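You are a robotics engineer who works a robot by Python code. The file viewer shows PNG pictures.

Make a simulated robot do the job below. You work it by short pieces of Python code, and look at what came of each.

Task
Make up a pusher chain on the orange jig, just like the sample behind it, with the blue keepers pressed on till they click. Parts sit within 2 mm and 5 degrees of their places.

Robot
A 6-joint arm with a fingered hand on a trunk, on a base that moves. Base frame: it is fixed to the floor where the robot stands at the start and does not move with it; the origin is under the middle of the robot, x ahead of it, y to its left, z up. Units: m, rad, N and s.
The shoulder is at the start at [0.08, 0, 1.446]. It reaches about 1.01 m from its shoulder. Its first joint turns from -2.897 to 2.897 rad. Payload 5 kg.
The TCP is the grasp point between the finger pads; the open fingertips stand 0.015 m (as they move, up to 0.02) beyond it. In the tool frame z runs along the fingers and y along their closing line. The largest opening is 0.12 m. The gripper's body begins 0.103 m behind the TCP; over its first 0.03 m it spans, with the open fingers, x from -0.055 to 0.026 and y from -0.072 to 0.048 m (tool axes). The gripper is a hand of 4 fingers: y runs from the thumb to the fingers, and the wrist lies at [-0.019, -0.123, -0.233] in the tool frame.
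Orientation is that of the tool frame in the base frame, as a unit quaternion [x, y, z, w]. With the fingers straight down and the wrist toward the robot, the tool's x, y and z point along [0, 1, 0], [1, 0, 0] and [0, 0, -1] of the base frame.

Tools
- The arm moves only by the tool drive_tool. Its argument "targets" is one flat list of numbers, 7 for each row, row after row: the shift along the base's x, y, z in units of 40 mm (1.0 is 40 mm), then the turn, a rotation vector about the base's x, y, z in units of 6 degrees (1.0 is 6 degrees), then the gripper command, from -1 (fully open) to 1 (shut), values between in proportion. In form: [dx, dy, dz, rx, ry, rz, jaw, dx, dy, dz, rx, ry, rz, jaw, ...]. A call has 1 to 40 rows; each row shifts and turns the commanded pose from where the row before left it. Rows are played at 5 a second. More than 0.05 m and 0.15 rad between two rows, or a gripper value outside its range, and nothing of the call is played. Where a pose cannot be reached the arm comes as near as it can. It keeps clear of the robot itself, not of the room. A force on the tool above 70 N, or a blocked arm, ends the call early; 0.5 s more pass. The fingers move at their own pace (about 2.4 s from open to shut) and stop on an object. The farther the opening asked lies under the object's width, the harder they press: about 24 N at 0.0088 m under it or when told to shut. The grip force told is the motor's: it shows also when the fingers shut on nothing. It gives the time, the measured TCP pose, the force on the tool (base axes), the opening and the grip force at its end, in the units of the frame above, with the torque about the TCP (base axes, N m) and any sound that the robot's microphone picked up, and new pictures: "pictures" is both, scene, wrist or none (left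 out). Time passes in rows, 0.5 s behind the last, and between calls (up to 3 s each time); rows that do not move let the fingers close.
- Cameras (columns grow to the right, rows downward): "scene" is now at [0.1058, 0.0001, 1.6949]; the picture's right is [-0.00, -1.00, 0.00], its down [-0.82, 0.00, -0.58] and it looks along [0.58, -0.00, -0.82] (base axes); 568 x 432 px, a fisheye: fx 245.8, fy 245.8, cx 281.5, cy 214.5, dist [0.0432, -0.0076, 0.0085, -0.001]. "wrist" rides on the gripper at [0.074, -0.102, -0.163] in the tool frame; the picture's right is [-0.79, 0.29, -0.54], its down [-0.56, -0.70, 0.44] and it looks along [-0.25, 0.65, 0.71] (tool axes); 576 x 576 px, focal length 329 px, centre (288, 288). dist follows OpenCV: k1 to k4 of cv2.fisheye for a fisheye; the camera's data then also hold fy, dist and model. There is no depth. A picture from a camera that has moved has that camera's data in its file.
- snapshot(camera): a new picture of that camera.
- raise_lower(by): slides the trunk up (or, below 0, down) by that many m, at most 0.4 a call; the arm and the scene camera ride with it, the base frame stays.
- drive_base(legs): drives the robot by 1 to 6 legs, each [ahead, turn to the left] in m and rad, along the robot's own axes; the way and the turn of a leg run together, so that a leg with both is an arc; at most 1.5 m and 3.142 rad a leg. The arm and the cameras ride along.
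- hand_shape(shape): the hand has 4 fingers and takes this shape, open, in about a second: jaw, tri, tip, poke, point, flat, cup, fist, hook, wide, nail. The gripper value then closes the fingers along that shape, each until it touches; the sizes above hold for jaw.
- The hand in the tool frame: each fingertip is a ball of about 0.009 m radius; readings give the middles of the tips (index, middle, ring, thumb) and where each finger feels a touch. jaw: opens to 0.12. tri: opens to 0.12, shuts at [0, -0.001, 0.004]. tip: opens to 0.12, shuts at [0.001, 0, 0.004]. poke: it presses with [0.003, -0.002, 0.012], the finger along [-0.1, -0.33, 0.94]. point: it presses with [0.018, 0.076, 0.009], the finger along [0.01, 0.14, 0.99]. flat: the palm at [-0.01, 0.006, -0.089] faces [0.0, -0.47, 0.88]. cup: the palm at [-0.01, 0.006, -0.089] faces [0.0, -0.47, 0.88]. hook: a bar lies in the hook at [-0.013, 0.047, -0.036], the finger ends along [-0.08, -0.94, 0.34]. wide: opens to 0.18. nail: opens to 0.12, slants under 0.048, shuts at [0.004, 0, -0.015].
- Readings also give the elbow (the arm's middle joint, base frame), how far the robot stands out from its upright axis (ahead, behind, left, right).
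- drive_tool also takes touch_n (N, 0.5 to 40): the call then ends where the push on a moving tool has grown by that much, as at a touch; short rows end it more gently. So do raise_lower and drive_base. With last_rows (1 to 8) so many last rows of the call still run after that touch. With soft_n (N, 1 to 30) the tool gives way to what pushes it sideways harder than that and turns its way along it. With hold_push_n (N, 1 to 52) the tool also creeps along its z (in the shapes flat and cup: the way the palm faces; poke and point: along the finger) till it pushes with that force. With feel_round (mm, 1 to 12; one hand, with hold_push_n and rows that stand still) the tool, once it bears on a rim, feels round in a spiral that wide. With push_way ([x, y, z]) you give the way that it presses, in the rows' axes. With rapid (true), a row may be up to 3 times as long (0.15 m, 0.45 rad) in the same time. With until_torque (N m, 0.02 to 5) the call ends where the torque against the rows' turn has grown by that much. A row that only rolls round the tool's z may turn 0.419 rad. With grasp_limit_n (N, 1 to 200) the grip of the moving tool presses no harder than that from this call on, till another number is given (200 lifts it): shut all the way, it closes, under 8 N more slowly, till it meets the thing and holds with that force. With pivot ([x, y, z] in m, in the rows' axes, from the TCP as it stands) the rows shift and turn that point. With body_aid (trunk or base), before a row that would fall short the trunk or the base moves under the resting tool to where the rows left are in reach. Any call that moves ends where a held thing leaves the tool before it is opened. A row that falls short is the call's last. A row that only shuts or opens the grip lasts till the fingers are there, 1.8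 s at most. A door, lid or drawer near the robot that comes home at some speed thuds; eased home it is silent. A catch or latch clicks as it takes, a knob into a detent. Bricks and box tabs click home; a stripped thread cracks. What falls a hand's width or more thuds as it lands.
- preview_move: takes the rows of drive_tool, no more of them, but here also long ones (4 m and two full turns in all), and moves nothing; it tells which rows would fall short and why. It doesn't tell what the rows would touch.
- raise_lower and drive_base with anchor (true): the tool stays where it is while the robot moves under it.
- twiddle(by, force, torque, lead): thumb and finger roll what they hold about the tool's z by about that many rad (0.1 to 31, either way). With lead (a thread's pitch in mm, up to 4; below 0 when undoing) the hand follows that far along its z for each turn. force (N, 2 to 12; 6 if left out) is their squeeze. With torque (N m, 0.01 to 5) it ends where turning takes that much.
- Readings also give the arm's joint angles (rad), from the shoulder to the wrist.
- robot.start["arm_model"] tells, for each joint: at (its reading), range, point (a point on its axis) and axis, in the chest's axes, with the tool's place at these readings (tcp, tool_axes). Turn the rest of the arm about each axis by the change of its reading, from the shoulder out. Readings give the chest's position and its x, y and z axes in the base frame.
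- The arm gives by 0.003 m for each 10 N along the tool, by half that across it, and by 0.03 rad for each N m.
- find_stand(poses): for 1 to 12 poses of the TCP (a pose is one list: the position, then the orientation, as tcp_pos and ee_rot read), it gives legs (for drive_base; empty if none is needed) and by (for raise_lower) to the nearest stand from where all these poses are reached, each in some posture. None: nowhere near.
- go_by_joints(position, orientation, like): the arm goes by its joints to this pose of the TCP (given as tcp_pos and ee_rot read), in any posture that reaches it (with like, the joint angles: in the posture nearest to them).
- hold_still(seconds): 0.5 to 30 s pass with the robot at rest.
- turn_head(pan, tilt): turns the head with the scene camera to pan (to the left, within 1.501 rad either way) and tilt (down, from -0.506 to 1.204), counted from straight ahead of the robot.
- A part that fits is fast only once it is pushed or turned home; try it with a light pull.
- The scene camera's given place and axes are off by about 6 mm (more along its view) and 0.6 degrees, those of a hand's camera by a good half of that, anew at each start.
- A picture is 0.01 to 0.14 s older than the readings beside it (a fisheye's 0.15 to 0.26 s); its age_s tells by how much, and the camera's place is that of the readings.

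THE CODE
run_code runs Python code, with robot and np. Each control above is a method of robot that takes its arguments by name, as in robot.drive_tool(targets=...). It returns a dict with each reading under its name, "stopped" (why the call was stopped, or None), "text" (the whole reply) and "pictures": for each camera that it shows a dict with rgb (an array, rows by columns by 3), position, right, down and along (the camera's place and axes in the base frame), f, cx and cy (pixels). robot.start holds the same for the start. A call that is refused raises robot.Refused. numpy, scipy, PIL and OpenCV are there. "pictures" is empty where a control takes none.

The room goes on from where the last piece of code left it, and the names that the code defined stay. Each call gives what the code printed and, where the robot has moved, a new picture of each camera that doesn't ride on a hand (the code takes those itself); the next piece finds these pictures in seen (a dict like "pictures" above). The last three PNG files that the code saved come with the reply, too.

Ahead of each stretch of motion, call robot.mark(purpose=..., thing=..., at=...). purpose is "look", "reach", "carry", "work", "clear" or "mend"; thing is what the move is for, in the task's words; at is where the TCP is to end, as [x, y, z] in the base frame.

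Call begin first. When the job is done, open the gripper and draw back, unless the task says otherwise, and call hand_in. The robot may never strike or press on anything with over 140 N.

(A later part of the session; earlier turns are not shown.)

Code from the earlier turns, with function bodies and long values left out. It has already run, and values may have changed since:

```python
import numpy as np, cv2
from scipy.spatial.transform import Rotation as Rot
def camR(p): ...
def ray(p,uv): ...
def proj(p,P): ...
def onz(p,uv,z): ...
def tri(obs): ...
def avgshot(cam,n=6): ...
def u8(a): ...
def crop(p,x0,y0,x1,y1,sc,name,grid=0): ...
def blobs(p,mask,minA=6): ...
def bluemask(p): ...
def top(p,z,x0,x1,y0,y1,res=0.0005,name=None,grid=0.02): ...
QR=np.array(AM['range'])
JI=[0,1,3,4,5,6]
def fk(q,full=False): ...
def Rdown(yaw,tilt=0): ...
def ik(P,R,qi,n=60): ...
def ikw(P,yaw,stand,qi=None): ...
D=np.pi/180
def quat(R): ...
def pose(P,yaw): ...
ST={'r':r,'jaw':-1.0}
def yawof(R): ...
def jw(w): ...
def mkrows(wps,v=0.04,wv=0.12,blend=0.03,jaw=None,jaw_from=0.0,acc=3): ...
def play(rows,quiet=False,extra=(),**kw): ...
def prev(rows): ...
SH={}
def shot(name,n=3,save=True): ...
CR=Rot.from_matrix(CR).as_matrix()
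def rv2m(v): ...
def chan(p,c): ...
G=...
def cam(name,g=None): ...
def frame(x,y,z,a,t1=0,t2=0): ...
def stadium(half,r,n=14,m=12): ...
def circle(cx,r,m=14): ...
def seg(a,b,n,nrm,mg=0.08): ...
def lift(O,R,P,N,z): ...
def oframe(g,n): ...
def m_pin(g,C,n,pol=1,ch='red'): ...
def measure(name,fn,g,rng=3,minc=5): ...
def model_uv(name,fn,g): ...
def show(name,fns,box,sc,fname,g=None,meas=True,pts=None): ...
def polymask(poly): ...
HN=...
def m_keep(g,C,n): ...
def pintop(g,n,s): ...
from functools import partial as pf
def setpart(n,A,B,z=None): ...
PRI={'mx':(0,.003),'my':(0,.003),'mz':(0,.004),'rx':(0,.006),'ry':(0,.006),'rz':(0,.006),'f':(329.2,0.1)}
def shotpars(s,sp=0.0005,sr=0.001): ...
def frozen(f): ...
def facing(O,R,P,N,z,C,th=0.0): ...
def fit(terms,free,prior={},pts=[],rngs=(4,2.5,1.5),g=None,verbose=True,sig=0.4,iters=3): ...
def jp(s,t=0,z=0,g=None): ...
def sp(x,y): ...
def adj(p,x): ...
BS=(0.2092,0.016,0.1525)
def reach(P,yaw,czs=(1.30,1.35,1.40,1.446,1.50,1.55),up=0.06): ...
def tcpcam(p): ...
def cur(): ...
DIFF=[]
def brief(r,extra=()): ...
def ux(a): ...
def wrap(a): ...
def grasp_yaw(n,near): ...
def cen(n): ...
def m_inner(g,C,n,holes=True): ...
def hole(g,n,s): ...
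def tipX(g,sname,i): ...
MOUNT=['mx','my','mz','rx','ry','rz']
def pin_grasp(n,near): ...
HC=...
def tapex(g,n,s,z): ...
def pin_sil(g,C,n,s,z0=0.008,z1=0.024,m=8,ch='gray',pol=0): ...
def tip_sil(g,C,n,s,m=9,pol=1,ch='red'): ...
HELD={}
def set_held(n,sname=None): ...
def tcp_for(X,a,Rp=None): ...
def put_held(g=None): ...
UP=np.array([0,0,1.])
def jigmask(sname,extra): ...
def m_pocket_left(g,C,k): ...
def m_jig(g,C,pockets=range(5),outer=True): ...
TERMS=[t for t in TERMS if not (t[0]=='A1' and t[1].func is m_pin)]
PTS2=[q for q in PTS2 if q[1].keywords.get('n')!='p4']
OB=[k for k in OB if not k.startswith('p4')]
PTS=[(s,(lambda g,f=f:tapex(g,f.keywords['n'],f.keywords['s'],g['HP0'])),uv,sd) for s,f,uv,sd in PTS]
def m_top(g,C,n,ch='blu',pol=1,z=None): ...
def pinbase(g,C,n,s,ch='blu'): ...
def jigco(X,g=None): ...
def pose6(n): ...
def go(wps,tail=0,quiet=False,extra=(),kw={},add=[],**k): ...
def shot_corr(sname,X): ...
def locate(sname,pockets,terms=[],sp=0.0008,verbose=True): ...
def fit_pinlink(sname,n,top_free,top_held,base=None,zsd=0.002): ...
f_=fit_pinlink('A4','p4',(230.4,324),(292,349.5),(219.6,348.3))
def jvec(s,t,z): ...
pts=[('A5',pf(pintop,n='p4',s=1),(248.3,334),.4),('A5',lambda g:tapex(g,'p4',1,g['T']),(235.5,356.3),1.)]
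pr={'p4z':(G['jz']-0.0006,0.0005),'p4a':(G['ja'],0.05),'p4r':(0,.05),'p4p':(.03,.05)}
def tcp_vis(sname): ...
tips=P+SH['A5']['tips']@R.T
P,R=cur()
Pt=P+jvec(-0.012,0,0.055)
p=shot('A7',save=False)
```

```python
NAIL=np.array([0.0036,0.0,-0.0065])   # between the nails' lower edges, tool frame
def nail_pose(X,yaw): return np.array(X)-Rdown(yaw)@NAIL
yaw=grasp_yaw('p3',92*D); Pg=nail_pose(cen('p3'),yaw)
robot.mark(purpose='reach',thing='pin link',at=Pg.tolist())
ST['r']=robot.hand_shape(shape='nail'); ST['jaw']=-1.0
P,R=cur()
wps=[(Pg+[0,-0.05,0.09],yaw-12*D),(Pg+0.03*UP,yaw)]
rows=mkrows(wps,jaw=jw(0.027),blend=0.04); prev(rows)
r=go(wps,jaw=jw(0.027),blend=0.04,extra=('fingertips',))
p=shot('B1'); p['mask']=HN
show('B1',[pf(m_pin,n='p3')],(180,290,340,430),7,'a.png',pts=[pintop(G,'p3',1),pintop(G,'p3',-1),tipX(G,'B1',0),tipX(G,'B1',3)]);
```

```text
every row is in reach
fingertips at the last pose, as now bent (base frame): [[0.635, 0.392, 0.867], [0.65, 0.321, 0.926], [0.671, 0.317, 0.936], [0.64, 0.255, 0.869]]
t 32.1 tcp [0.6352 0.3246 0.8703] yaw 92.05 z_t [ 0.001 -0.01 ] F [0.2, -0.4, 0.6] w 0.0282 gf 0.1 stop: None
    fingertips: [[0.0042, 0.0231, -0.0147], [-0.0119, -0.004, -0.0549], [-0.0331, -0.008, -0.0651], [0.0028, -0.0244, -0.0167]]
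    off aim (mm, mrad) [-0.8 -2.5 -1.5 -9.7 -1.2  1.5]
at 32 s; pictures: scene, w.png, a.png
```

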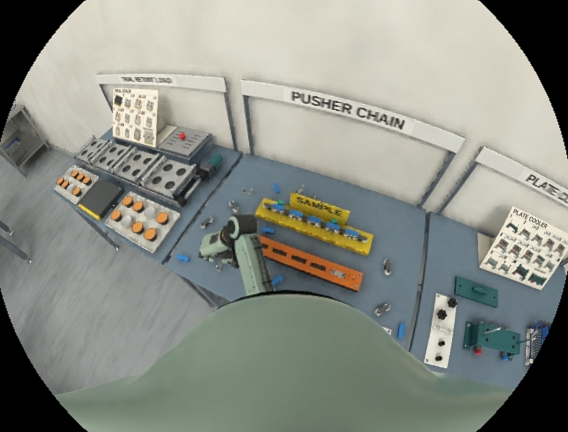

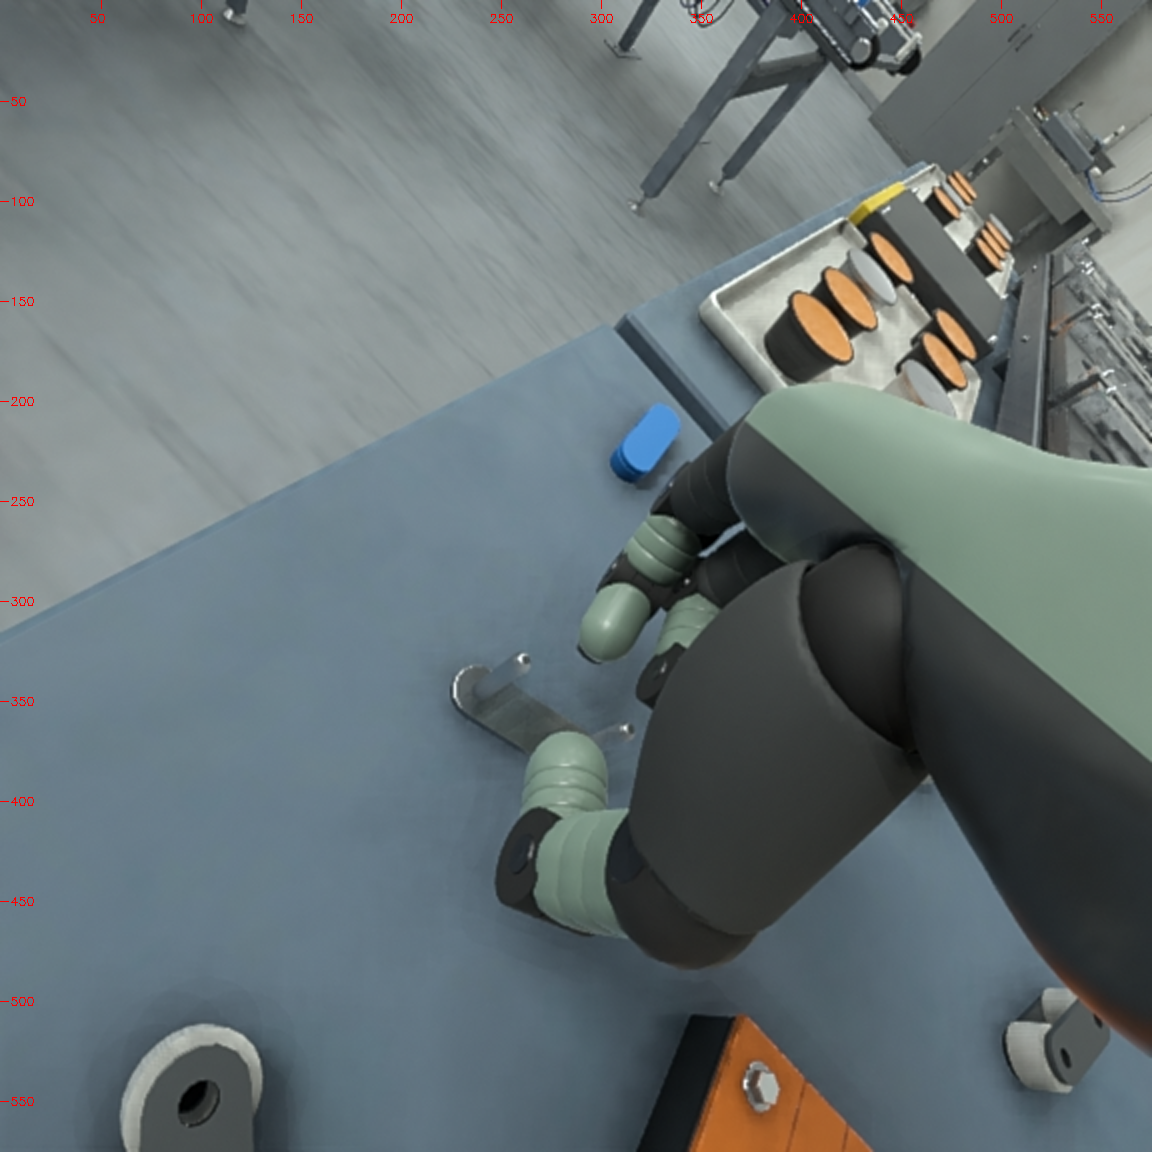

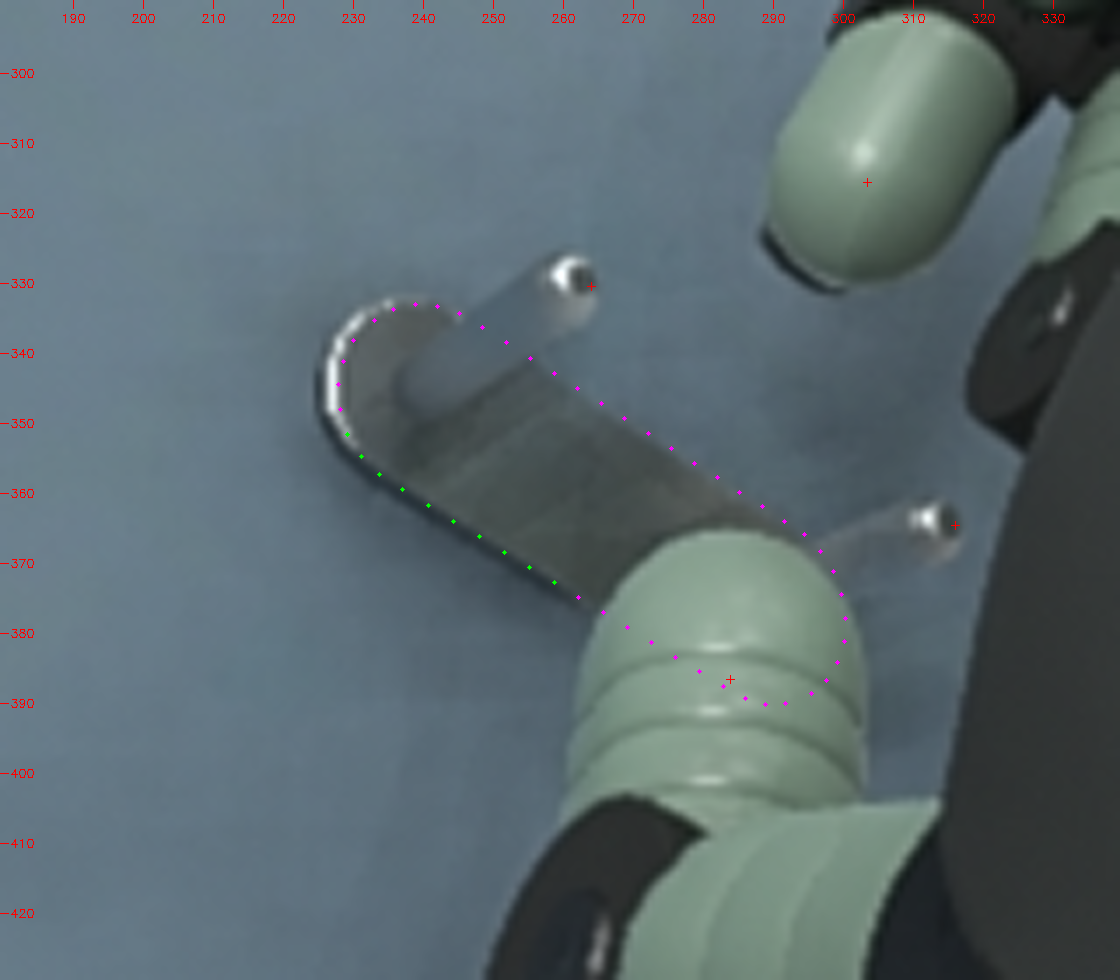

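```python
SH['B1']['mask']=HN
TERMS+=[('B1',pf(m_keep,n='k3')),('B1',pf(m_jig,pockets=[])),('A7',pf(m_jig,pockets=[2,3])),('A6',pf(m_jig,pockets=[2,3])),('A5',pf(m_jig,pockets=[2,3])),('A4',pf(m_jig,pockets=[2,3])),('B1',pf(m_pin,n='p3',ch='rb'))]
TERMS=[t for t in TERMS if not (t[0]=='A3' and getattr(t[1],'func',None) is m_inner)]
PTS3=[('B1',pf(pintop,n='p3',s=-1),(262,329.3),.5),('B1',pf(pintop,n='p3',s=1),(313.8,364),.5),('B1',pf(tipX,sname='B1',i=0),(303.6,316),1.)]
SHOTS=['L1','L2','W0','A1','A3','A4','A5','A6','A7','B1']
SP=sum([shotpars(s,0.0005,0.001) for s in SHOTS],[])
fit(TERMS,OB+MOUNT+['pitch','zb','jx','jy','ja','jz','PL','PW','PD','JW','JL','W','HI','HP','HP0','RR','RH','RG','HK','WK']+SP,PRI,PTS+PTS2+PTS3,rngs=(3,2,1.5))
show('B1',[t[1] for t in TERMS if t[0]=='B1'],(200,190,450,576),3,'a.png',pts=[pintop(G,'p3',1),pintop(G,'p3',-1)]);
```

```text
L1 n162 0.18 | L2 n99 0.27 | W0 n213 0.38 | L1 n51 0.28 | W0 n47 0.19 | L1 n50 0.14 | L1 n36 0.24 | L1 n76 0.17 | L1 n75 0.22 | W0 n52 0.39 | L2 n41 0.24 | L2 n50 0.18 | W0 n52 0.22 | W0 n52 0.69 | A1 n87 0.27 | A3 n98 0.22 | B1 n51 0.35 | B1 n14 0.22 | A7 n135 0.17 | A6 n135 0.33 | A5 n112 0.35 | A4 n112 0.24 | B1 n17 0.25
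pts [('A1', [-1.0, 0.5]), ('L1', [-0.4, -1.0]), ('W0', [0.2, -1.0])]
p1x 986.15+-0.94, p1y 297.84+-0.67, p1a -97.35+-1.06 deg, p2x 705.86+-0.55, p2y 392.28+-0.41, p2a -97.38+-0.36 deg, p3x 631.66+-0.47, p3y 326.64+-0.35, p3a 1.93+-0.39 deg, i1x 897.54+-0.77, i1y 339.23+-0.51, i1a -140.14+-0.57 deg, i2x 800.08+-0.66, i2y 433.27+-0.46, i2a -33.54+-0.36 deg, i4x 701.27+-0.43, i4y -303.62+-0.61, i4a -176.25+-0.18 deg, k1x 1026.75+-1.02, k1y 175.05+-0.63, k1a -156.35+-0.59 deg, k3x 628.11+-0.59, k3y 481.80+-0.55, k3a -98.06+-0.49 deg, k4x 600.48+-0.57, k4y 104.29+-0.69, k4a -41.09+-1.22 deg, mx 0.11+-0.35, my -0.08+-0.39, mz 6.03+-0.58, rx -3.38+-1.27, ry -0.08+-1.26, rz -1.19+-1.05, pitch 38.07+-0.05, zb 848.91+-0.69, jx 688.83+-0.36, jy 37.77+-0.32, ja 75.16+-0.06 deg, jz 871.25+-0.66, PL 56.32+-0.12, PW 18.07+-0.10, PD 0.70+-0.19, JW 70.44+-0.14, JL 480.16+-0.57, W 17.18+-0.10, HI 18.29+-0.40, HP 31.33+-0.44, HP0 28.94+-0.69, RR 11.01+-0.10, RH 3.33+-0.07, RG 0.34+-0.41, HK 8.59+-0.45, WK 16.84+-0.23, L1_0 -0.18+-0.36, L1_1 0.31+-0.36, L1_2 0.29+-0.33, L1_3 0.51+-0.78, L1_4 -0.14+-0.87, L1_5 -0.72+-0.71, L2_0 -0.48+-0.31, L2_1 0.48+-0.31, L2_2 0.13+-0.39, L2_3 0.15+-0.83, L2_4 0.42+-0.89, L2_5 0.05+-0.71, W0_0 0.08+-0.44, W0_1 -0.35+-0.44, W0_2 -0.07+-0.45, W0_3 -0.07+-0.74, W0_4 -0.11+-0.84, W0_5 0.05+-0.61, A1_0 0.25+-0.41, A1_1 0.18+-0.46, A1_2 0.11+-0.41, A1_3 0.01+-0.98, A1_4 -0.30+-0.97, A1_5 0.09+-1.00, A3_0 0.07+-0.27, A3_1 -0.58+-0.28, A3_2 -0.39+-0.31, A3_3 -0.46+-0.90, A3_4 0.05+-0.92, A3_5 0.10+-0.80, A4_0 -0.22+-0.28, A4_1 -0.21+-0.29, A4_2 -0.79+-0.30, A4_3 0.00+-0.88, A4_4 0.43+-0.91, A4_5 -0.30+-0.77, A5_0 0.23+-0.28, A5_1 -0.13+-0.29, A5_2 0.78+-0.30, A5_3 -0.25+-0.88, A5_4 -0.60+-0.91, A5_5 0.03+-0.77, A6_0 -0.37+-0.27, A6_1 0.05+-0.28, A6_2 0.13+-0.29, A6_3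 -0.11+-0.86, A6_4 0.27+-0.91, A6_5 0.04+-0.74, A7_0 0.06+-0.29, A7_1 -0.23+-0.30, A7_2 -0.40+-0.32, A7_3 0.13+-0.87, A7_4 -0.14+-0.89, A7_5 -0.22+-0.74, B1_0 0.55+-0.42, B1_1 0.48+-0.45, B1_2 0.21+-0.36, B1_3 -0.29+-0.94, B1_4 -0.87+-0.95, B1_5 0.20+-0.88
at 32 s; pictures: a.png
```

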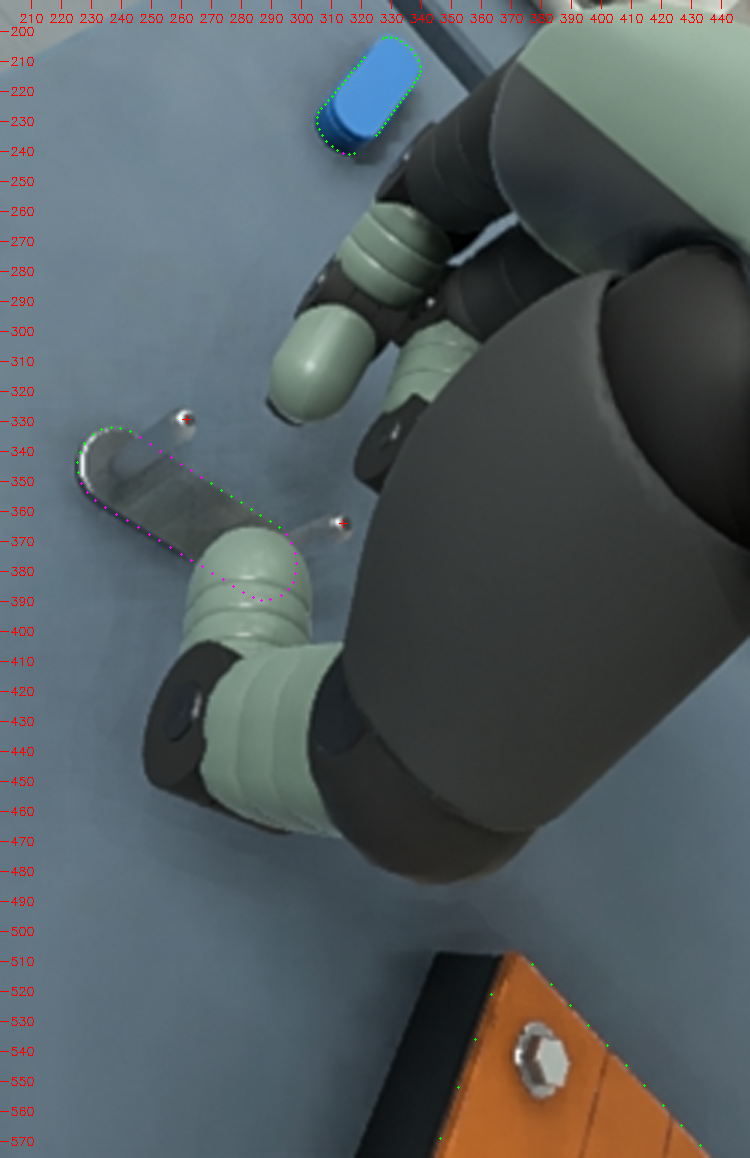

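```python
Dm=np.array(DIFF); print(Dm.mean(0),Dm.std(0),len(Dm))
CO=np.array([0.0736,-0.1021,-0.1630]); CR=rv2m(Dm.mean(0)[3:]*0.7).T@CR; DIFF.clear(); ST['cp']=None
G['PD']=0.0008; PDP=0.0024
fit(TERMS,OB+MOUNT+['zb','jx','jy','ja','jz','HP','HP0']+SP,PRI,PTS+PTS2+PTS3,rngs=(1.5,),verbose=False); G['pitch']=0.0381
print({k:round(G[k]*1e3,2) for k in MOUNT+['zb','jx','jy','jz','HP','p3x','p3y']})
print([ (proj(cam(s),f(G))-uv).round(1).tolist() for s,f,uv,sd in PTS2+PTS3 if f.func is tipX])
def use_vis(sname):
    P,R=tcp_vis(sname); ST['cp']=(ST['r'],P,Rot.from_matrix(R))
use_vis('B1')
yaw=grasp_yaw('p3',92*D); Pg=nail_pose(cen('p3'),yaw); print(Pg)
r=go([(Pg+0.003*UP,yaw)],v=0.012,acc=2)
r=play([[0]*6+[ST['jaw']]]*3+[[0]*6+[1.0]]*2,hold_push_n=3,grasp_limit_n=6,extra=('fingertips',))
p=shot('B2',save=False); p['mask']=HN
show('B2',[pf(m_pin,n='p3')],(200,270,360,410),7,'a.png',pts=[pintop(G,'p3',1),pintop(G,'p3',-1),tipX(G,'B2',0),tipX(G,'B2',3)]);
```

```text
[-0.0011  0.001  -0.0002 -0.0009 -0.0003 -0.0015] [0.0013 0.0006 0.0006 0.0012 0.0014 0.0018] 8
{'mx': np.float64(1.0), 'my': np.float64(-0.74), 'mz': np.float64(4.97), 'rx': np.float64(-3.31), 'ry': np.float64(0.12), 'rz': np.float64(-0.9), 'zb': np.float64(850.47), 'jx': np.float64(688.83), 'jy': np.float64(37.63), 'jz': np.float64(872.8), 'HP': np.float64(31.3), 'p3x': np.float64(631.72), 'p3y': np.float64(326.55)}
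[[-0.8, 0.4], [-0.4, -1.0], [0.6, -0.3], [0.2, -0.7], [-0.5, -0.7]]
[0.6353 0.3267 0.844 ]
t 33.2 tcp [0.6351 0.3266 0.8515] yaw 92.09 z_t [0.008 0.004] F [-0.1, 1.0, 9.4] w 0.0282 gf 0.1 stop: None
    touch: [-, [-0.0151, 0.0, -0.0299], -, -]
    off aim (mm, mrad) [-0.2 -0.1  4.6  4.2 -8.4  3.1]
t 35.9 tcp [0.6361 0.3261 0.8506] yaw 91.96 z_t [0.001 0.003] F [-0.4, -0.8, 0.0] w 0.0 gf 6.0 stop: None
    mean force: [-0.3, 0.11, 2.0]
    fingertips: [[0.0064, 0.005, -0.0152], [-0.0113, -0.0046, -0.0576], [-0.033, -0.0076, -0.0684], [0.0029, -0.0087, -0.0161]]
at 36 s; pictures: scene, a.png
```

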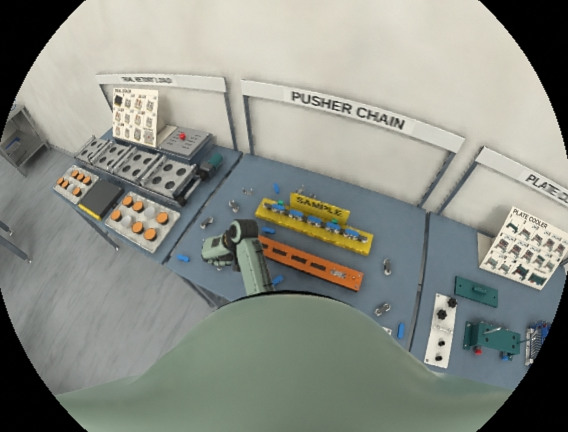

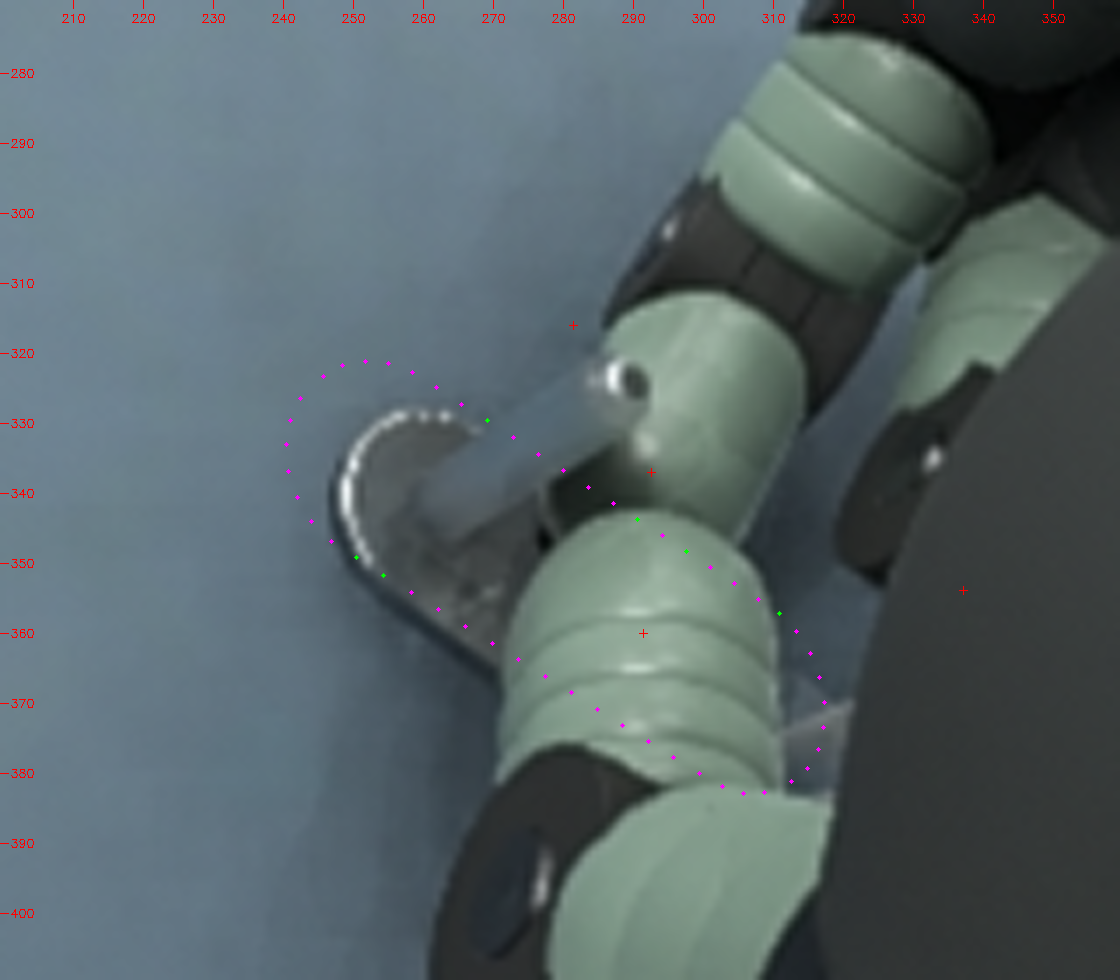

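```python
HN0=polymask([(576,232),(500,222),(410,186),(375,194),(340,228),(310,270),(284,312),(275,340),(269,365),(268,382),(256,410),(258,445),(285,470),(316,478),(345,488),(375,478),(464,395),(510,478),(576,532)])
SH['B2']['mask']=HN0
for i in range(6): G['B2_%d'%i]=0
c=cam('B2'); A=onz(c,(289.3,324),G['zb']+G['HP']); a=G['p3a']; G['p3x'],G['p3y']=(A+0.01905*ux(a))[:2]
def m_out(g,C,n,ch='gray',pol=0):
    O,R=oframe(g,n); P,N=stadium(g['pitch']/2,g['W']/2); f=facing(O,R,P,N,0,C)
    return [lift(O,R,P,N,g['T']*(1-f))+(ch,pol)]
f_=lambda g,C:m_out(g,C,'p3',ch='blu',pol=-1)+pin_sil(g,C,'p3',1,ch='rb',pol=1)*0
fit([('B2',f_)],['p3x','p3y','p3a'],{'p3a':(a,0.05)},[('B2',pf(pintop,n='p3',s=-1),(289.3,324),.5),('B2',lambda g:tapex(g,'p3',1,0.010),(316,376.5),2.)],rngs=(2,1.5))
show('B2',[f_],(220,290,350,410),8,'a.png',pts=[pintop(G,'p3',1),pintop(G,'p3',-1),tapex(G,'p3',1,0.010),tapex(G,'p3',1,0.0024)])
P,R=cur(); print(R.inv().apply(pintop(G,'p3',1)-P),R.inv().apply(pintop(G,'p3',-1)-P))
```

```text
B2 n14 0.37
pts [('B2', [2.8, -0.7])]
p3x 637.32+-0.20, p3y 323.62+-0.46, p3a -2.22+-1.49 deg
[-0.0202 -0.0038 -0.0312] [ 0.0178 -0.001  -0.0312]
at 36 s; pictures: a.png
```

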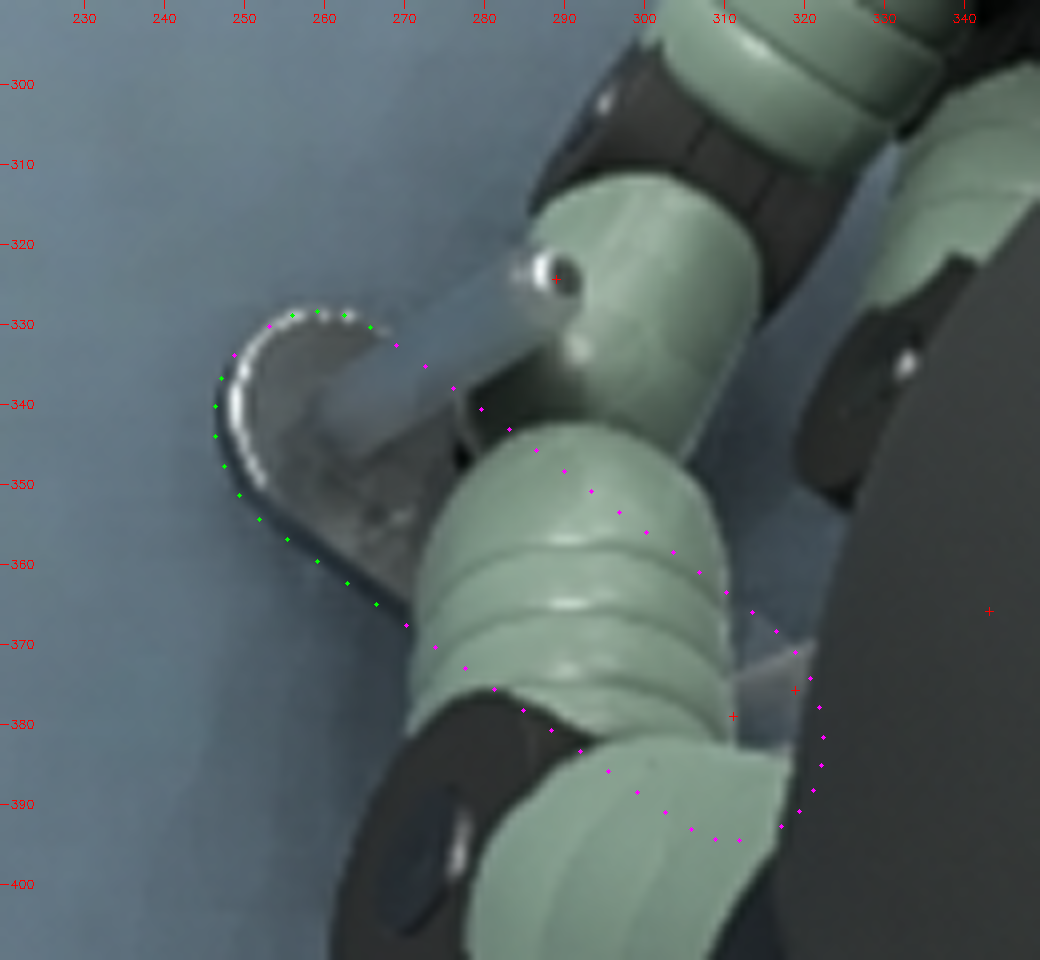

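```python
def plate_grasp(n,near):
    yaw=grasp_yaw(n,near)
    return nail_pose(cen(n)-(0.01905-0.0026)*ux(yaw+np.pi/2),yaw),yaw
Pg,yaw=plate_grasp('p3',90*D); P,R=cur()
robot.mark(purpose='mend',thing='pin link',at=Pg.tolist())
r=go([(P+0.010*UP,None),(Pg+0.017*UP,yaw)],v=0.008,acc=2,blend=0.003,jaw=jw(0.028),extra=('fingertips',))
p=shot('B3',save=False); p['mask']=HN
show('B3',[f_],(200,280,350,410),7,'a.png',pts=[pintop(G,'p3',1),pintop(G,'p3',-1)]);
```

```text
t 37.2 tcp [0.6577 0.3227 0.86  ] yaw 87.56 z_t [-0.001  0.005] F [0.6, 0.0, -0.6] w 0.028 gf 0.0 stop: None
    fingertips: [[0.0041, 0.0229, -0.0151], [-0.0107, -0.0036, -0.0558], [-0.0332, -0.0083, -0.0657], [0.0025, -0.0244, -0.0158]]
    off aim (mm, mrad) [ 0.3 -0.1 -1.   5.1  1.4 -3.9]
at 37 s; pictures: scene, a.png
```

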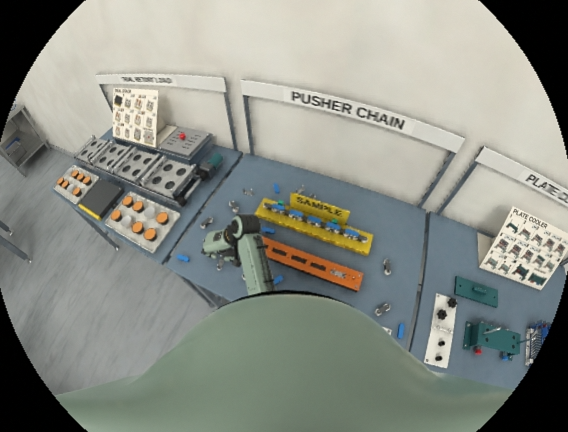

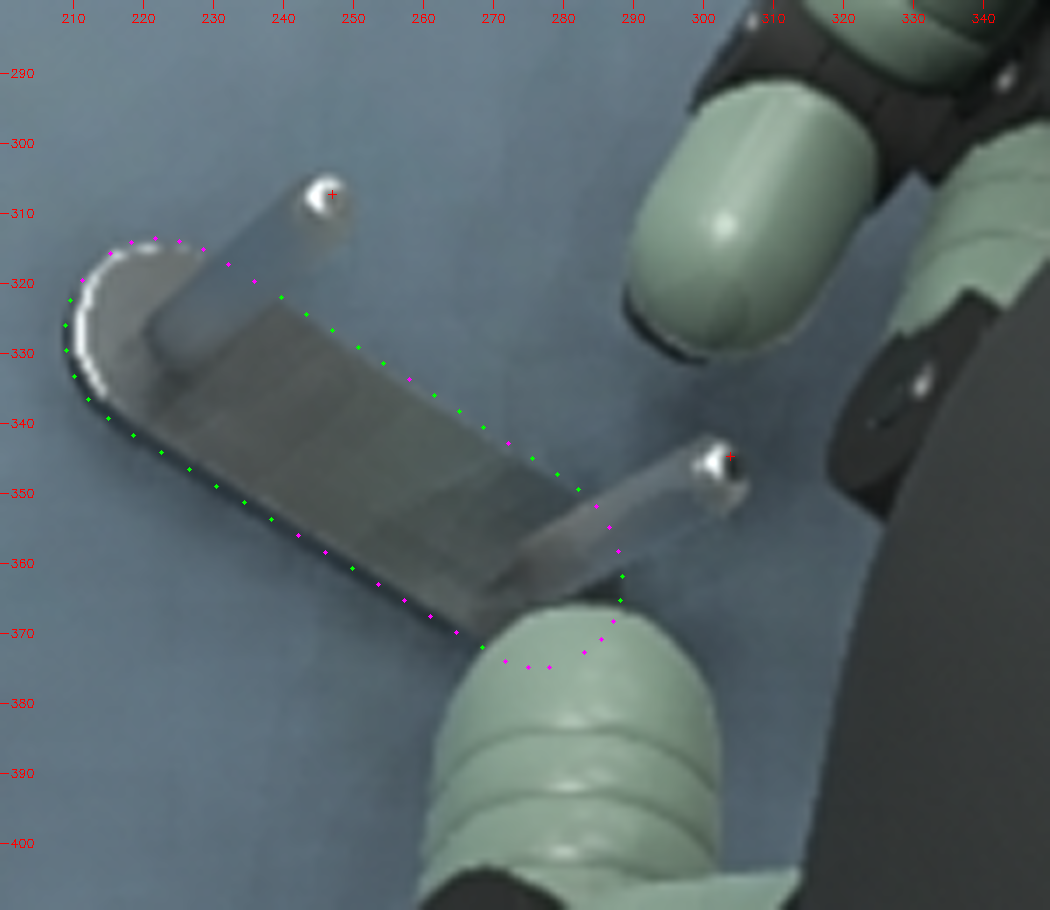

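```python
fit([('B3',f_)],['p3x','p3y','p3a'],{},[('B3',pf(pintop,n='p3',s=-1),(246.5,307.3),.5),('B3',pf(pintop,n='p3',s=1),(302.5,345.5),.5)],rngs=(2,1.5))
Pg,yaw=plate_grasp('p3',90*D); print(Pg)
r=go([(Pg+0.002*UP,yaw)],v=0.008,acc=2,kw=dict(touch_n=3),extra=('fingertips',))
def nail_shut(limit=6,pre=3):
    return play([[0]*6+[ST['jaw']]]*pre+[[0]*6+[1.0]]*1,hold_push_n=3,grasp_limit_n=limit,extra=('fingertips',))
if r['stopped'] is None and 'touch' not in r:
    r=nail_shut()
p=shot('B4',save=False); p['mask']=HN0
show('B4',[f_],(200,280,350,410),7,'a.png',pts=[pintop(G,'p3',1),pintop(G,'p3',-1)]);
```

```text
B3 n36 0.33
p3x 636.97+-0.16, p3y 322.89+-0.10, p3a -3.05+-0.41 deg
[0.657  0.3218 0.844 ]
t 38.3 tcp [0.6569 0.3227 0.8487] yaw 86.94 z_t [0.    0.005] F [-0.6, -0.4, -0.7] w 0.028 gf 0.0 stop: None
    fingertips: [[0.0041, 0.0229, -0.0151], [-0.0107, -0.0036, -0.0558], [-0.0332, -0.0083, -0.0657], [0.0025, -0.0244, -0.0158]]
    off aim (mm, mrad) [-0.1  0.9  2.8  5.5 -0.1 -0.3]
t 40.6 tcp [0.6564 0.3221 0.8447] yaw 87.00 z_t [-0.002  0.003] F [1.0, -0.2, 3.1] w 0.0095 gf 5.9 stop: None
    mean force: [0.28, 0.51, 1.74]
    fingertips: [[0.0052, 0.0115, -0.0153], [-0.0113, -0.0043, -0.0627], [-0.0329, -0.0079, -0.0703], [0.0028, -0.0176, -0.016]]
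    touch: [[0.0031, 0.0061, -0.0073], -, -, [0.0029, -0.0113, -0.0075]]
at 41 s; pictures: scene, a.png
```

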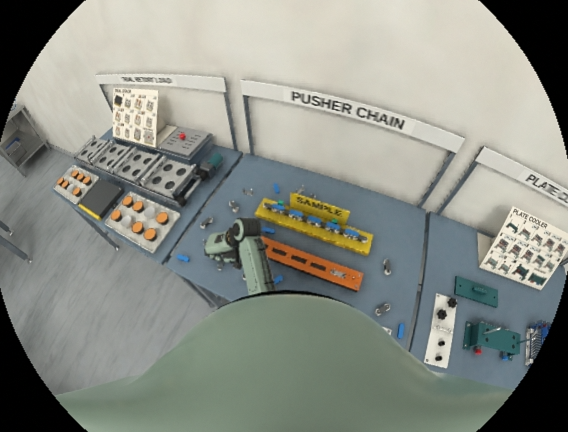

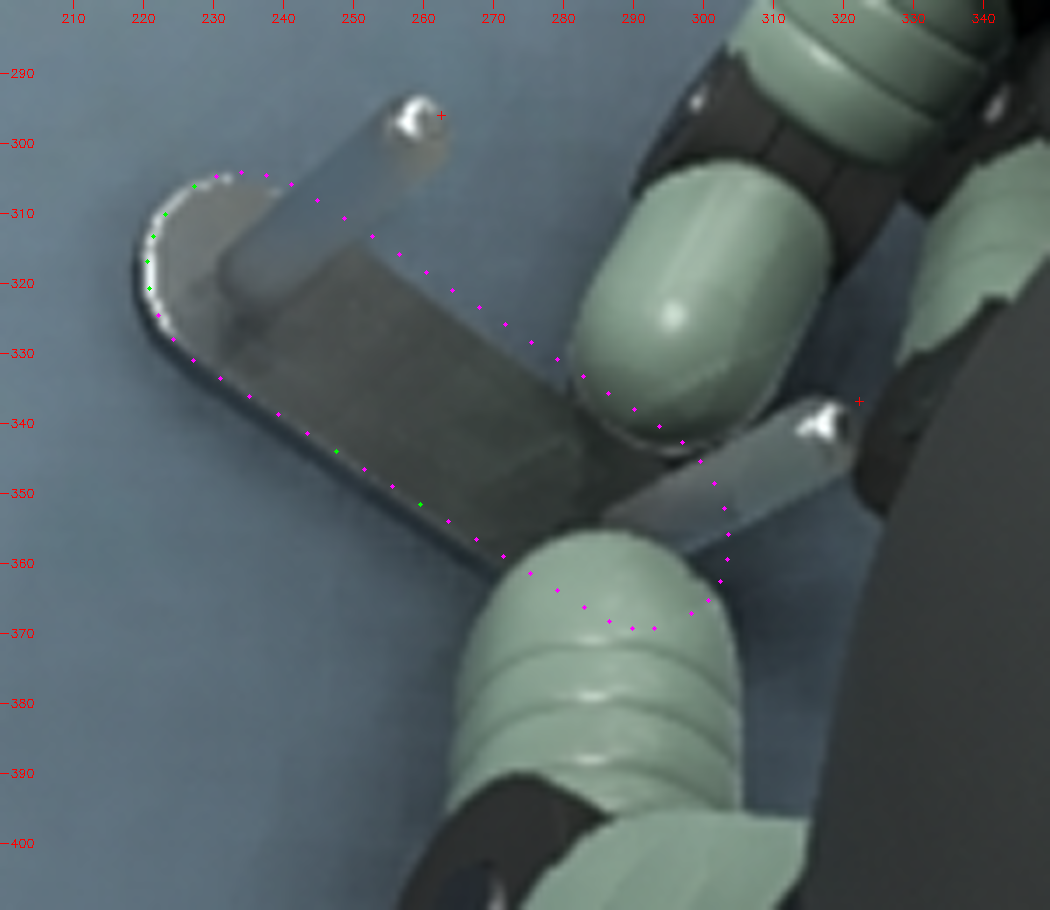

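```python
HN1=polymask([(576,232),(500,222),(410,186),(375,194),(340,228),(305,270),(287,305),(278,330),(283,345),(281,353),(268,362),(261,390),(252,410),(254,445),(285,470),(316,478),(345,488),(375,478),(464,395),(510,478),(576,532)])
SH['B4']['mask']=HN1
fit([('B4',f_)],['p3x','p3y','p3a'],{},[('B4',pf(pintop,n='p3',s=-1),(259.7,296.3),.5),('B4',pf(pintop,n='p3',s=1),(318.3,339.5),.5)],rngs=(3,2,1.5))
G['p3a']+=np.pi; G['p3z']=G['zb']; set_held('p3'); print(HELD['t'],HELD['R'])
P,R=cur()
robot.mark(purpose='carry',thing='pin link',at=tcp_for(jp(-0.0762,0,0),G['ja'])[0].tolist())
r=go([(P+0.045*UP,None)],v=0.008,acc=1,extra=('fingertips',))
p=shot('B5',save=False); p['mask']=HN1; put_held()
show('B5',[f_],(200,280,350,410),7,'a.png',pts=[pintop(G,'p3',1),pintop(G,'p3',-1)]);
```

```text
B4 n27 0.45
p3x 635.45+-0.16, p3y 320.74+-0.11, p3a -5.59+-0.50 deg
[ 0.0208 -0.0024 -0.0058] [[ 0.999   0.0453  0.0023]
 [ 0.0453 -0.999   0.0033]
 [ 0.0025 -0.0032 -1.    ]]
t 42.2 tcp [0.6559 0.3207 0.8879] yaw 86.93 z_t [0.001 0.002] F [-0.1, -0.4, 0.3] w 0.0083 gf 6.1 stop: None
    fingertips: [[0.0055, 0.0125, -0.0135], [-0.0108, -0.0033, -0.0699], [-0.033, -0.0059, -0.077], [0.0028, -0.0176, -0.016]]
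    touch: [[0.0024, 0.0051, -0.0072], -, -, [0.002, -0.011, -0.0061]]
    off aim (mm, mrad) [-0.5 -1.4 -1.7 -1.  -3.2 -1.3]
at 42 s; pictures: scene, a.png
```

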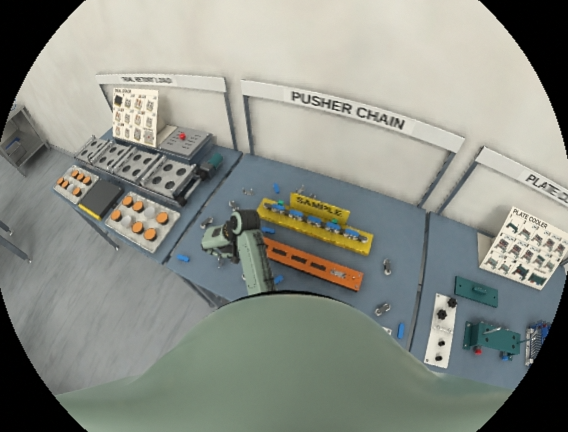

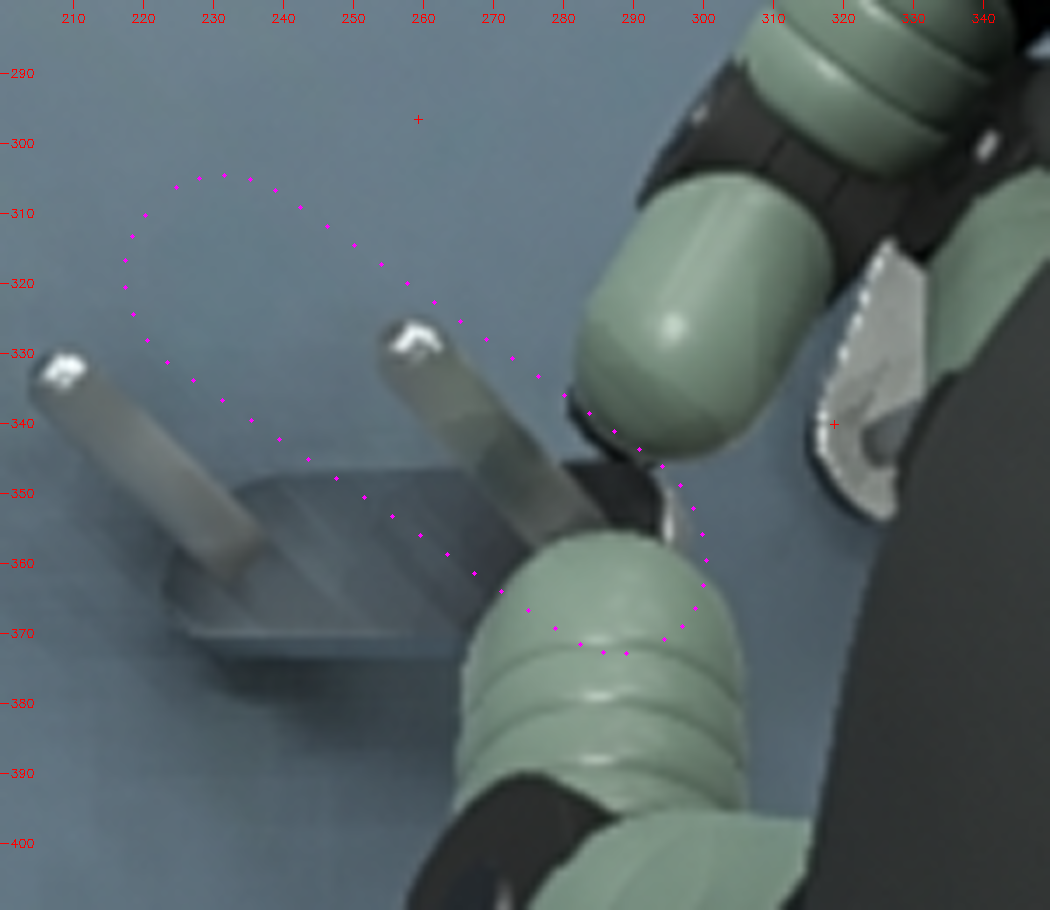

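```python
P,R=cur(); piv=P+R.apply([0.0022,-0.003,-0.0067])
G['p3p']=60*D; O,Rp=oframe(G,'p3'); O=piv-Rp@[-0.0175,0,0.0015]; G['p3x'],G['p3y'],G['p3z']=O
pts=[('B5',pf(pintop,n='p3',s=1),(208.5,332),.7),('B5',pf(pintop,n='p3',s=-1),(259,327.5),.7),('B5',lambda g:tapex(g,'p3',1,0.0024),(232,359),1.5),('B5',lambda g:tapex(g,'p3',-1,0.0024),(284,358),3)]
fit([],pose6('p3'),{'p3z':(O[2],0.003),'p3r':(0,0.05),'p3a':(G['p3a'],0.05)},pts,rngs=(1,1))
O,Rp=oframe(G,'p3'); nose=O+Rp@[0.0276,0,0.0012]
print('nose',nose,'pivot',piv,'pivot on link',Rp.T@(piv-O),'nose in tool',R.inv().apply(nose-P))
show('B5',[f_],(200,280,350,410),6,'a.png',pts=[pintop(G,'p3',1),pintop(G,'p3',-1)]);
for n,a in (('p3',0),('p2',82.6),('p1',82.6),('p1',-97.4),('p5',-33)): print(n,a,reach((G[n+'x'],G[n+'y'],0.87),a*D))
for k in range(4):
    for a in (75.2,-104.8): print(k,a,reach(jp((2-k)*0.0762,0,0.018),a*D))
```

```text
pts [('B5', [2.5, 1.2]), ('B5', [0.3, 1.6])]
p3x 647.01+-0.66, p3y 316.92+-1.57, p3z 875.46+-2.49, p3a 175.73+-1.50 deg, p3r -0.82+-1.33 deg, p3p 63.01+-0.94 deg
nose [0.6335 0.3181 0.8514] pivot [0.6536 0.3178 0.8946] pivot on link [-0.02   -0.0016  0.0029] nose in tool [ 0.0223 -0.0039  0.0365]
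p3 0  1.30:0.01/0.90 1.35:0.15/0.94 1.40:0.29/0.99 1.45:0.42/1.04 1.50:0.56/1.09 1.55:0.69/1.14
p2 82.6  1.30:0.13/0.94 1.35:0.24/0.98 1.40:0.36/1.02 1.45:0.46/1.06 1.50:0.59/1.12 1.55:0.72/1.17
p1 82.6  1.30:0.47/1.14 1.35:-------- 1.40:-------- 1.45:-------- 1.50:-------- 1.55:--------
p1 -97.4  1.30:-------- 1.35:-------- 1.40:-------- 1.45:-------- 1.50:-------- 1.55:--------
p5 -33  1.30:0.45/1.02 1.35:0.55/1.06 1.40:0.67/1.11 1.45:0.78/1.16 1.50:0.47/1.24 1.55:--------
0 75.2  1.30:!0.00/0.92 1.35:0.00/0.96 1.40:0.12/1.01 1.45:0.22/1.05 1.50:0.35/1.10 1.55:0.46/1.15
0 -104.8  1.30:-------- 1.35:-------- 1.40:-------- 1.45:-------- 1.50:-------- 1.55:!0.00/1.19
1 75.2  1.30:-------- 1.35:!0.00/0.96 1.40:0.01/1.00 1.45:0.12/1.04 1.50:0.24/1.10 1.55:0.35/1.15
1 -104.8  1.30:-------- 1.35:-------- 1.40:-------- 1.45:-------- 1.50:-------- 1.55:!0.00/1.17
2 75.2  1.30:-------- 1.35:-------- 1.40:!0.00/1.00 1.45:0.01/1.04 1.50:0.13/1.10 1.55:0.24/1.15
2 -104.8  1.30:-------- 1.35:-------- 1.40:-------- 1.45:-------- 1.50:-------- 1.55:!0.00/1.15
3 75.2  1.30:-------- 1.35:-------- 1.40:-------- 1.45:!0.00/1.05 1.50:0.02/1.10 1.55:0.13/1.15
3 -104.8  1.30:-------- 1.35:-------- 1.40:-------- 1.45:-------- 1.50:!0.00/1.10 1.55:0.01/1.15
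at 42 s; pictures: a.png
```

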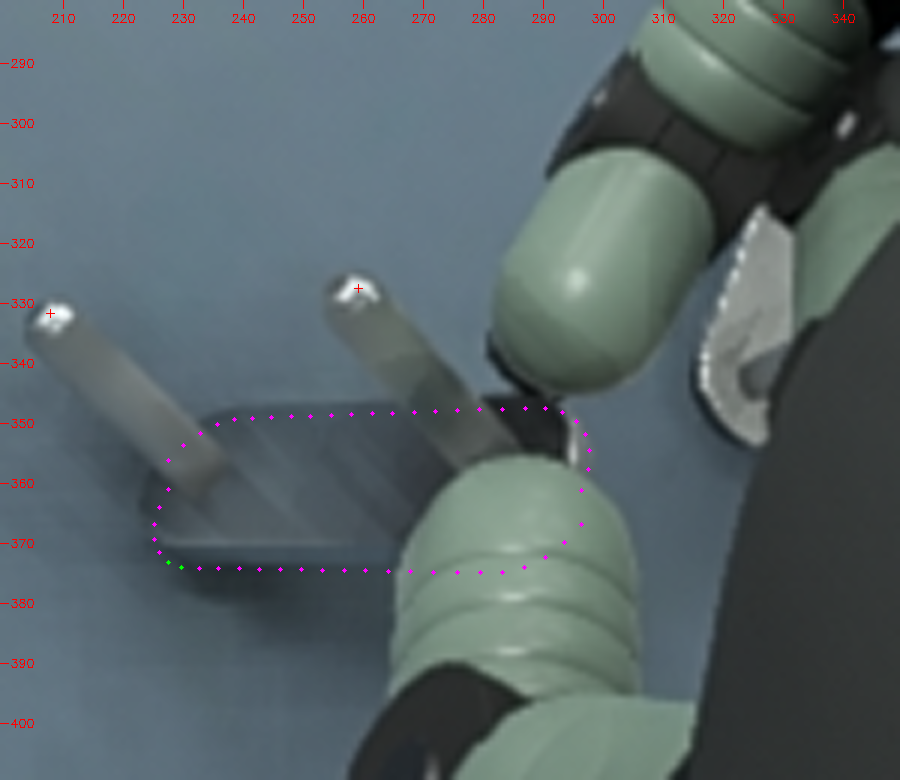

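```python
def Rh(yaw,tilt=0): return Rot.from_matrix(Rdown(yaw)@rv2m([0,tilt,0]))
def ikR(P,R,cz,qi=None):
    Rb=Rot.from_euler('z',BS[2]).as_matrix(); Pl=Rb.T@(np.array(P)-[BS[0],BS[1],cz])
    if qi is None: qi=np.array([-np.arctan2(Pl[1],Pl[0]-0.08),1.0,0,1.0,0,-1.0,0])
    q,e,pts=ik(Pl,Rb.T@R.as_matrix(),qi); return q,e,pts[2][2]+cz
def reachR(P,R,czs=(1.30,1.35,1.40,1.446,1.50,1.55),up=0.06):
    o=''
    for cz in czs:
        q,e,ez=ikR(P,R,cz); q2,e2,_=ikR(np.array(P)+[0,0,up],R,cz,q)
        o+=' %.2f:%s'%(cz,'-----' if max(e,e2)>1e-3 else '%5.2f'%min(np.min((q2-QR[:,0])[JI]),np.min((QR[:,1]-q2)[JI]),np.min((q-QR[:,0])[JI]),np.min((QR[:,1]-q)[JI])))
    return o
for tl in (-15,-25):
    print('tilt',tl)
    for n,a in (('p3',-4),('p2',82.6),('p1',82.6),('p5',-33)): print(n,a,reachR((G[n+'x'],G[n+'y'],0.87),Rh(a*D,tl*D)))
    for k in range(4): print(k,reachR(jp((2-k)*0.0762,0,0.018),Rh(G['ja'],tl*D)))
P,R=cur(); d=piv-nose; L=np.linalg.norm(d); h=np.r_[d[:2],0]; h/=np.linalg.norm(h); a0=np.arcsin(d[2]/L)
wps=[(P+nose+L*(np.cos(a)*h+np.sin(a)*UP)-piv+0.0008*UP*(1-a/a0),None) for a in np.linspace(a0,0,7)[1:]]
print(wps[-1][0])
robot.mark(purpose='mend',thing='pin link',at=wps[-1][0].tolist())
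r=go(wps,v=0.008,acc=2,blend=0.002,kw=dict(touch_n=4),extra=('fingertips',))
p=shot('B6',save=False); p['mask']=HN1; put_held()
show('B6',[f_],(200,280,350,410),6,'a.png',pts=[pintop(G,'p3',1),pintop(G,'p3',-1)]);
```

```text
tilt -15
p3 -4  1.30:----- 1.35: 0.01 1.40: 0.12 1.45: 0.22 1.50: 0.34 1.55: 0.45
p2 82.6  1.30: 0.23 1.35: 0.36 1.40: 0.50 1.45: 0.62 1.50: 0.76 1.55: 0.90
p1 82.6  1.30: 0.50 1.35: 0.60 1.40: 0.71 1.45: 0.44 1.50:----- 1.55:-----
p5 -33  1.30: 0.41 1.35: 0.51 1.40: 0.61 1.45:----- 1.50:----- 1.55:-----
0  1.30: 0.02 1.35: 0.15 1.40: 0.28 1.45: 0.41 1.50: 0.55 1.55: 0.68
1  1.30:----- 1.35: 0.06 1.40: 0.19 1.45: 0.31 1.50: 0.45 1.55: 0.57
2  1.30:----- 1.35:----- 1.40: 0.08 1.45: 0.20 1.50: 0.33 1.55: 0.44
3  1.30:----- 1.35:----- 1.40:----- 1.45: 0.08 1.50: 0.20 1.55: 0.31
tilt -25
p3 -4  1.30:----- 1.35:----- 1.40: 0.06 1.45: 0.15 1.50: 0.25 1.55: 0.36
p2 82.6  1.30: 0.34 1.35: 0.48 1.40: 0.59 1.45: 0.68 1.50: 0.81 1.55: 0.94
p1 82.6  1.30: 0.58 1.35: 0.68 1.40: 0.79 1.45: 0.78 1.50: 0.41 1.55:-----
p5 -33  1.30: 0.41 1.35: 0.43 1.40:----- 1.45:----- 1.50:----- 1.55:-----
0  1.30: 0.14 1.35: 0.26 1.40: 0.35 1.45: 0.44 1.50: 0.56 1.55: 0.69
1  1.30: 0.06 1.35: 0.20 1.40: 0.28 1.45: 0.38 1.50: 0.50 1.55: 0.63
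2  1.30:----- 1.35: 0.10 1.40: 0.24 1.45: 0.36 1.50: 0.49 1.55: 0.61
3  1.30:----- 1.35:----- 1.40: 0.11 1.45: 0.22 1.50: 0.34 1.55: 0.45
[0.6835 0.3203 0.8455]
t 44.3 tcp [0.6793 0.323  0.8662] yaw 87.05 z_t [0.001 0.004] F [-0.4, -0.4, -0.4] w 0.0029 gf 3.8 stop: stopped in row 6: the held thing left the tool; the commanded pose is now the measured one
    fingertips: [[0.0059, 0.0062, -0.0153], [-0.0106, -0.0032, -0.0639], [-0.0328, -0.0066, -0.0744], [0.0031, -0.0129, -0.0184]]
    stopped in row 6: the held thing left the tool; the commanded pose is now the measured one
    off aim (mm, mrad) [-4.2  2.7 20.7  1.3  0.1  2.1]
at 44 s; pictures: scene, a.png
```

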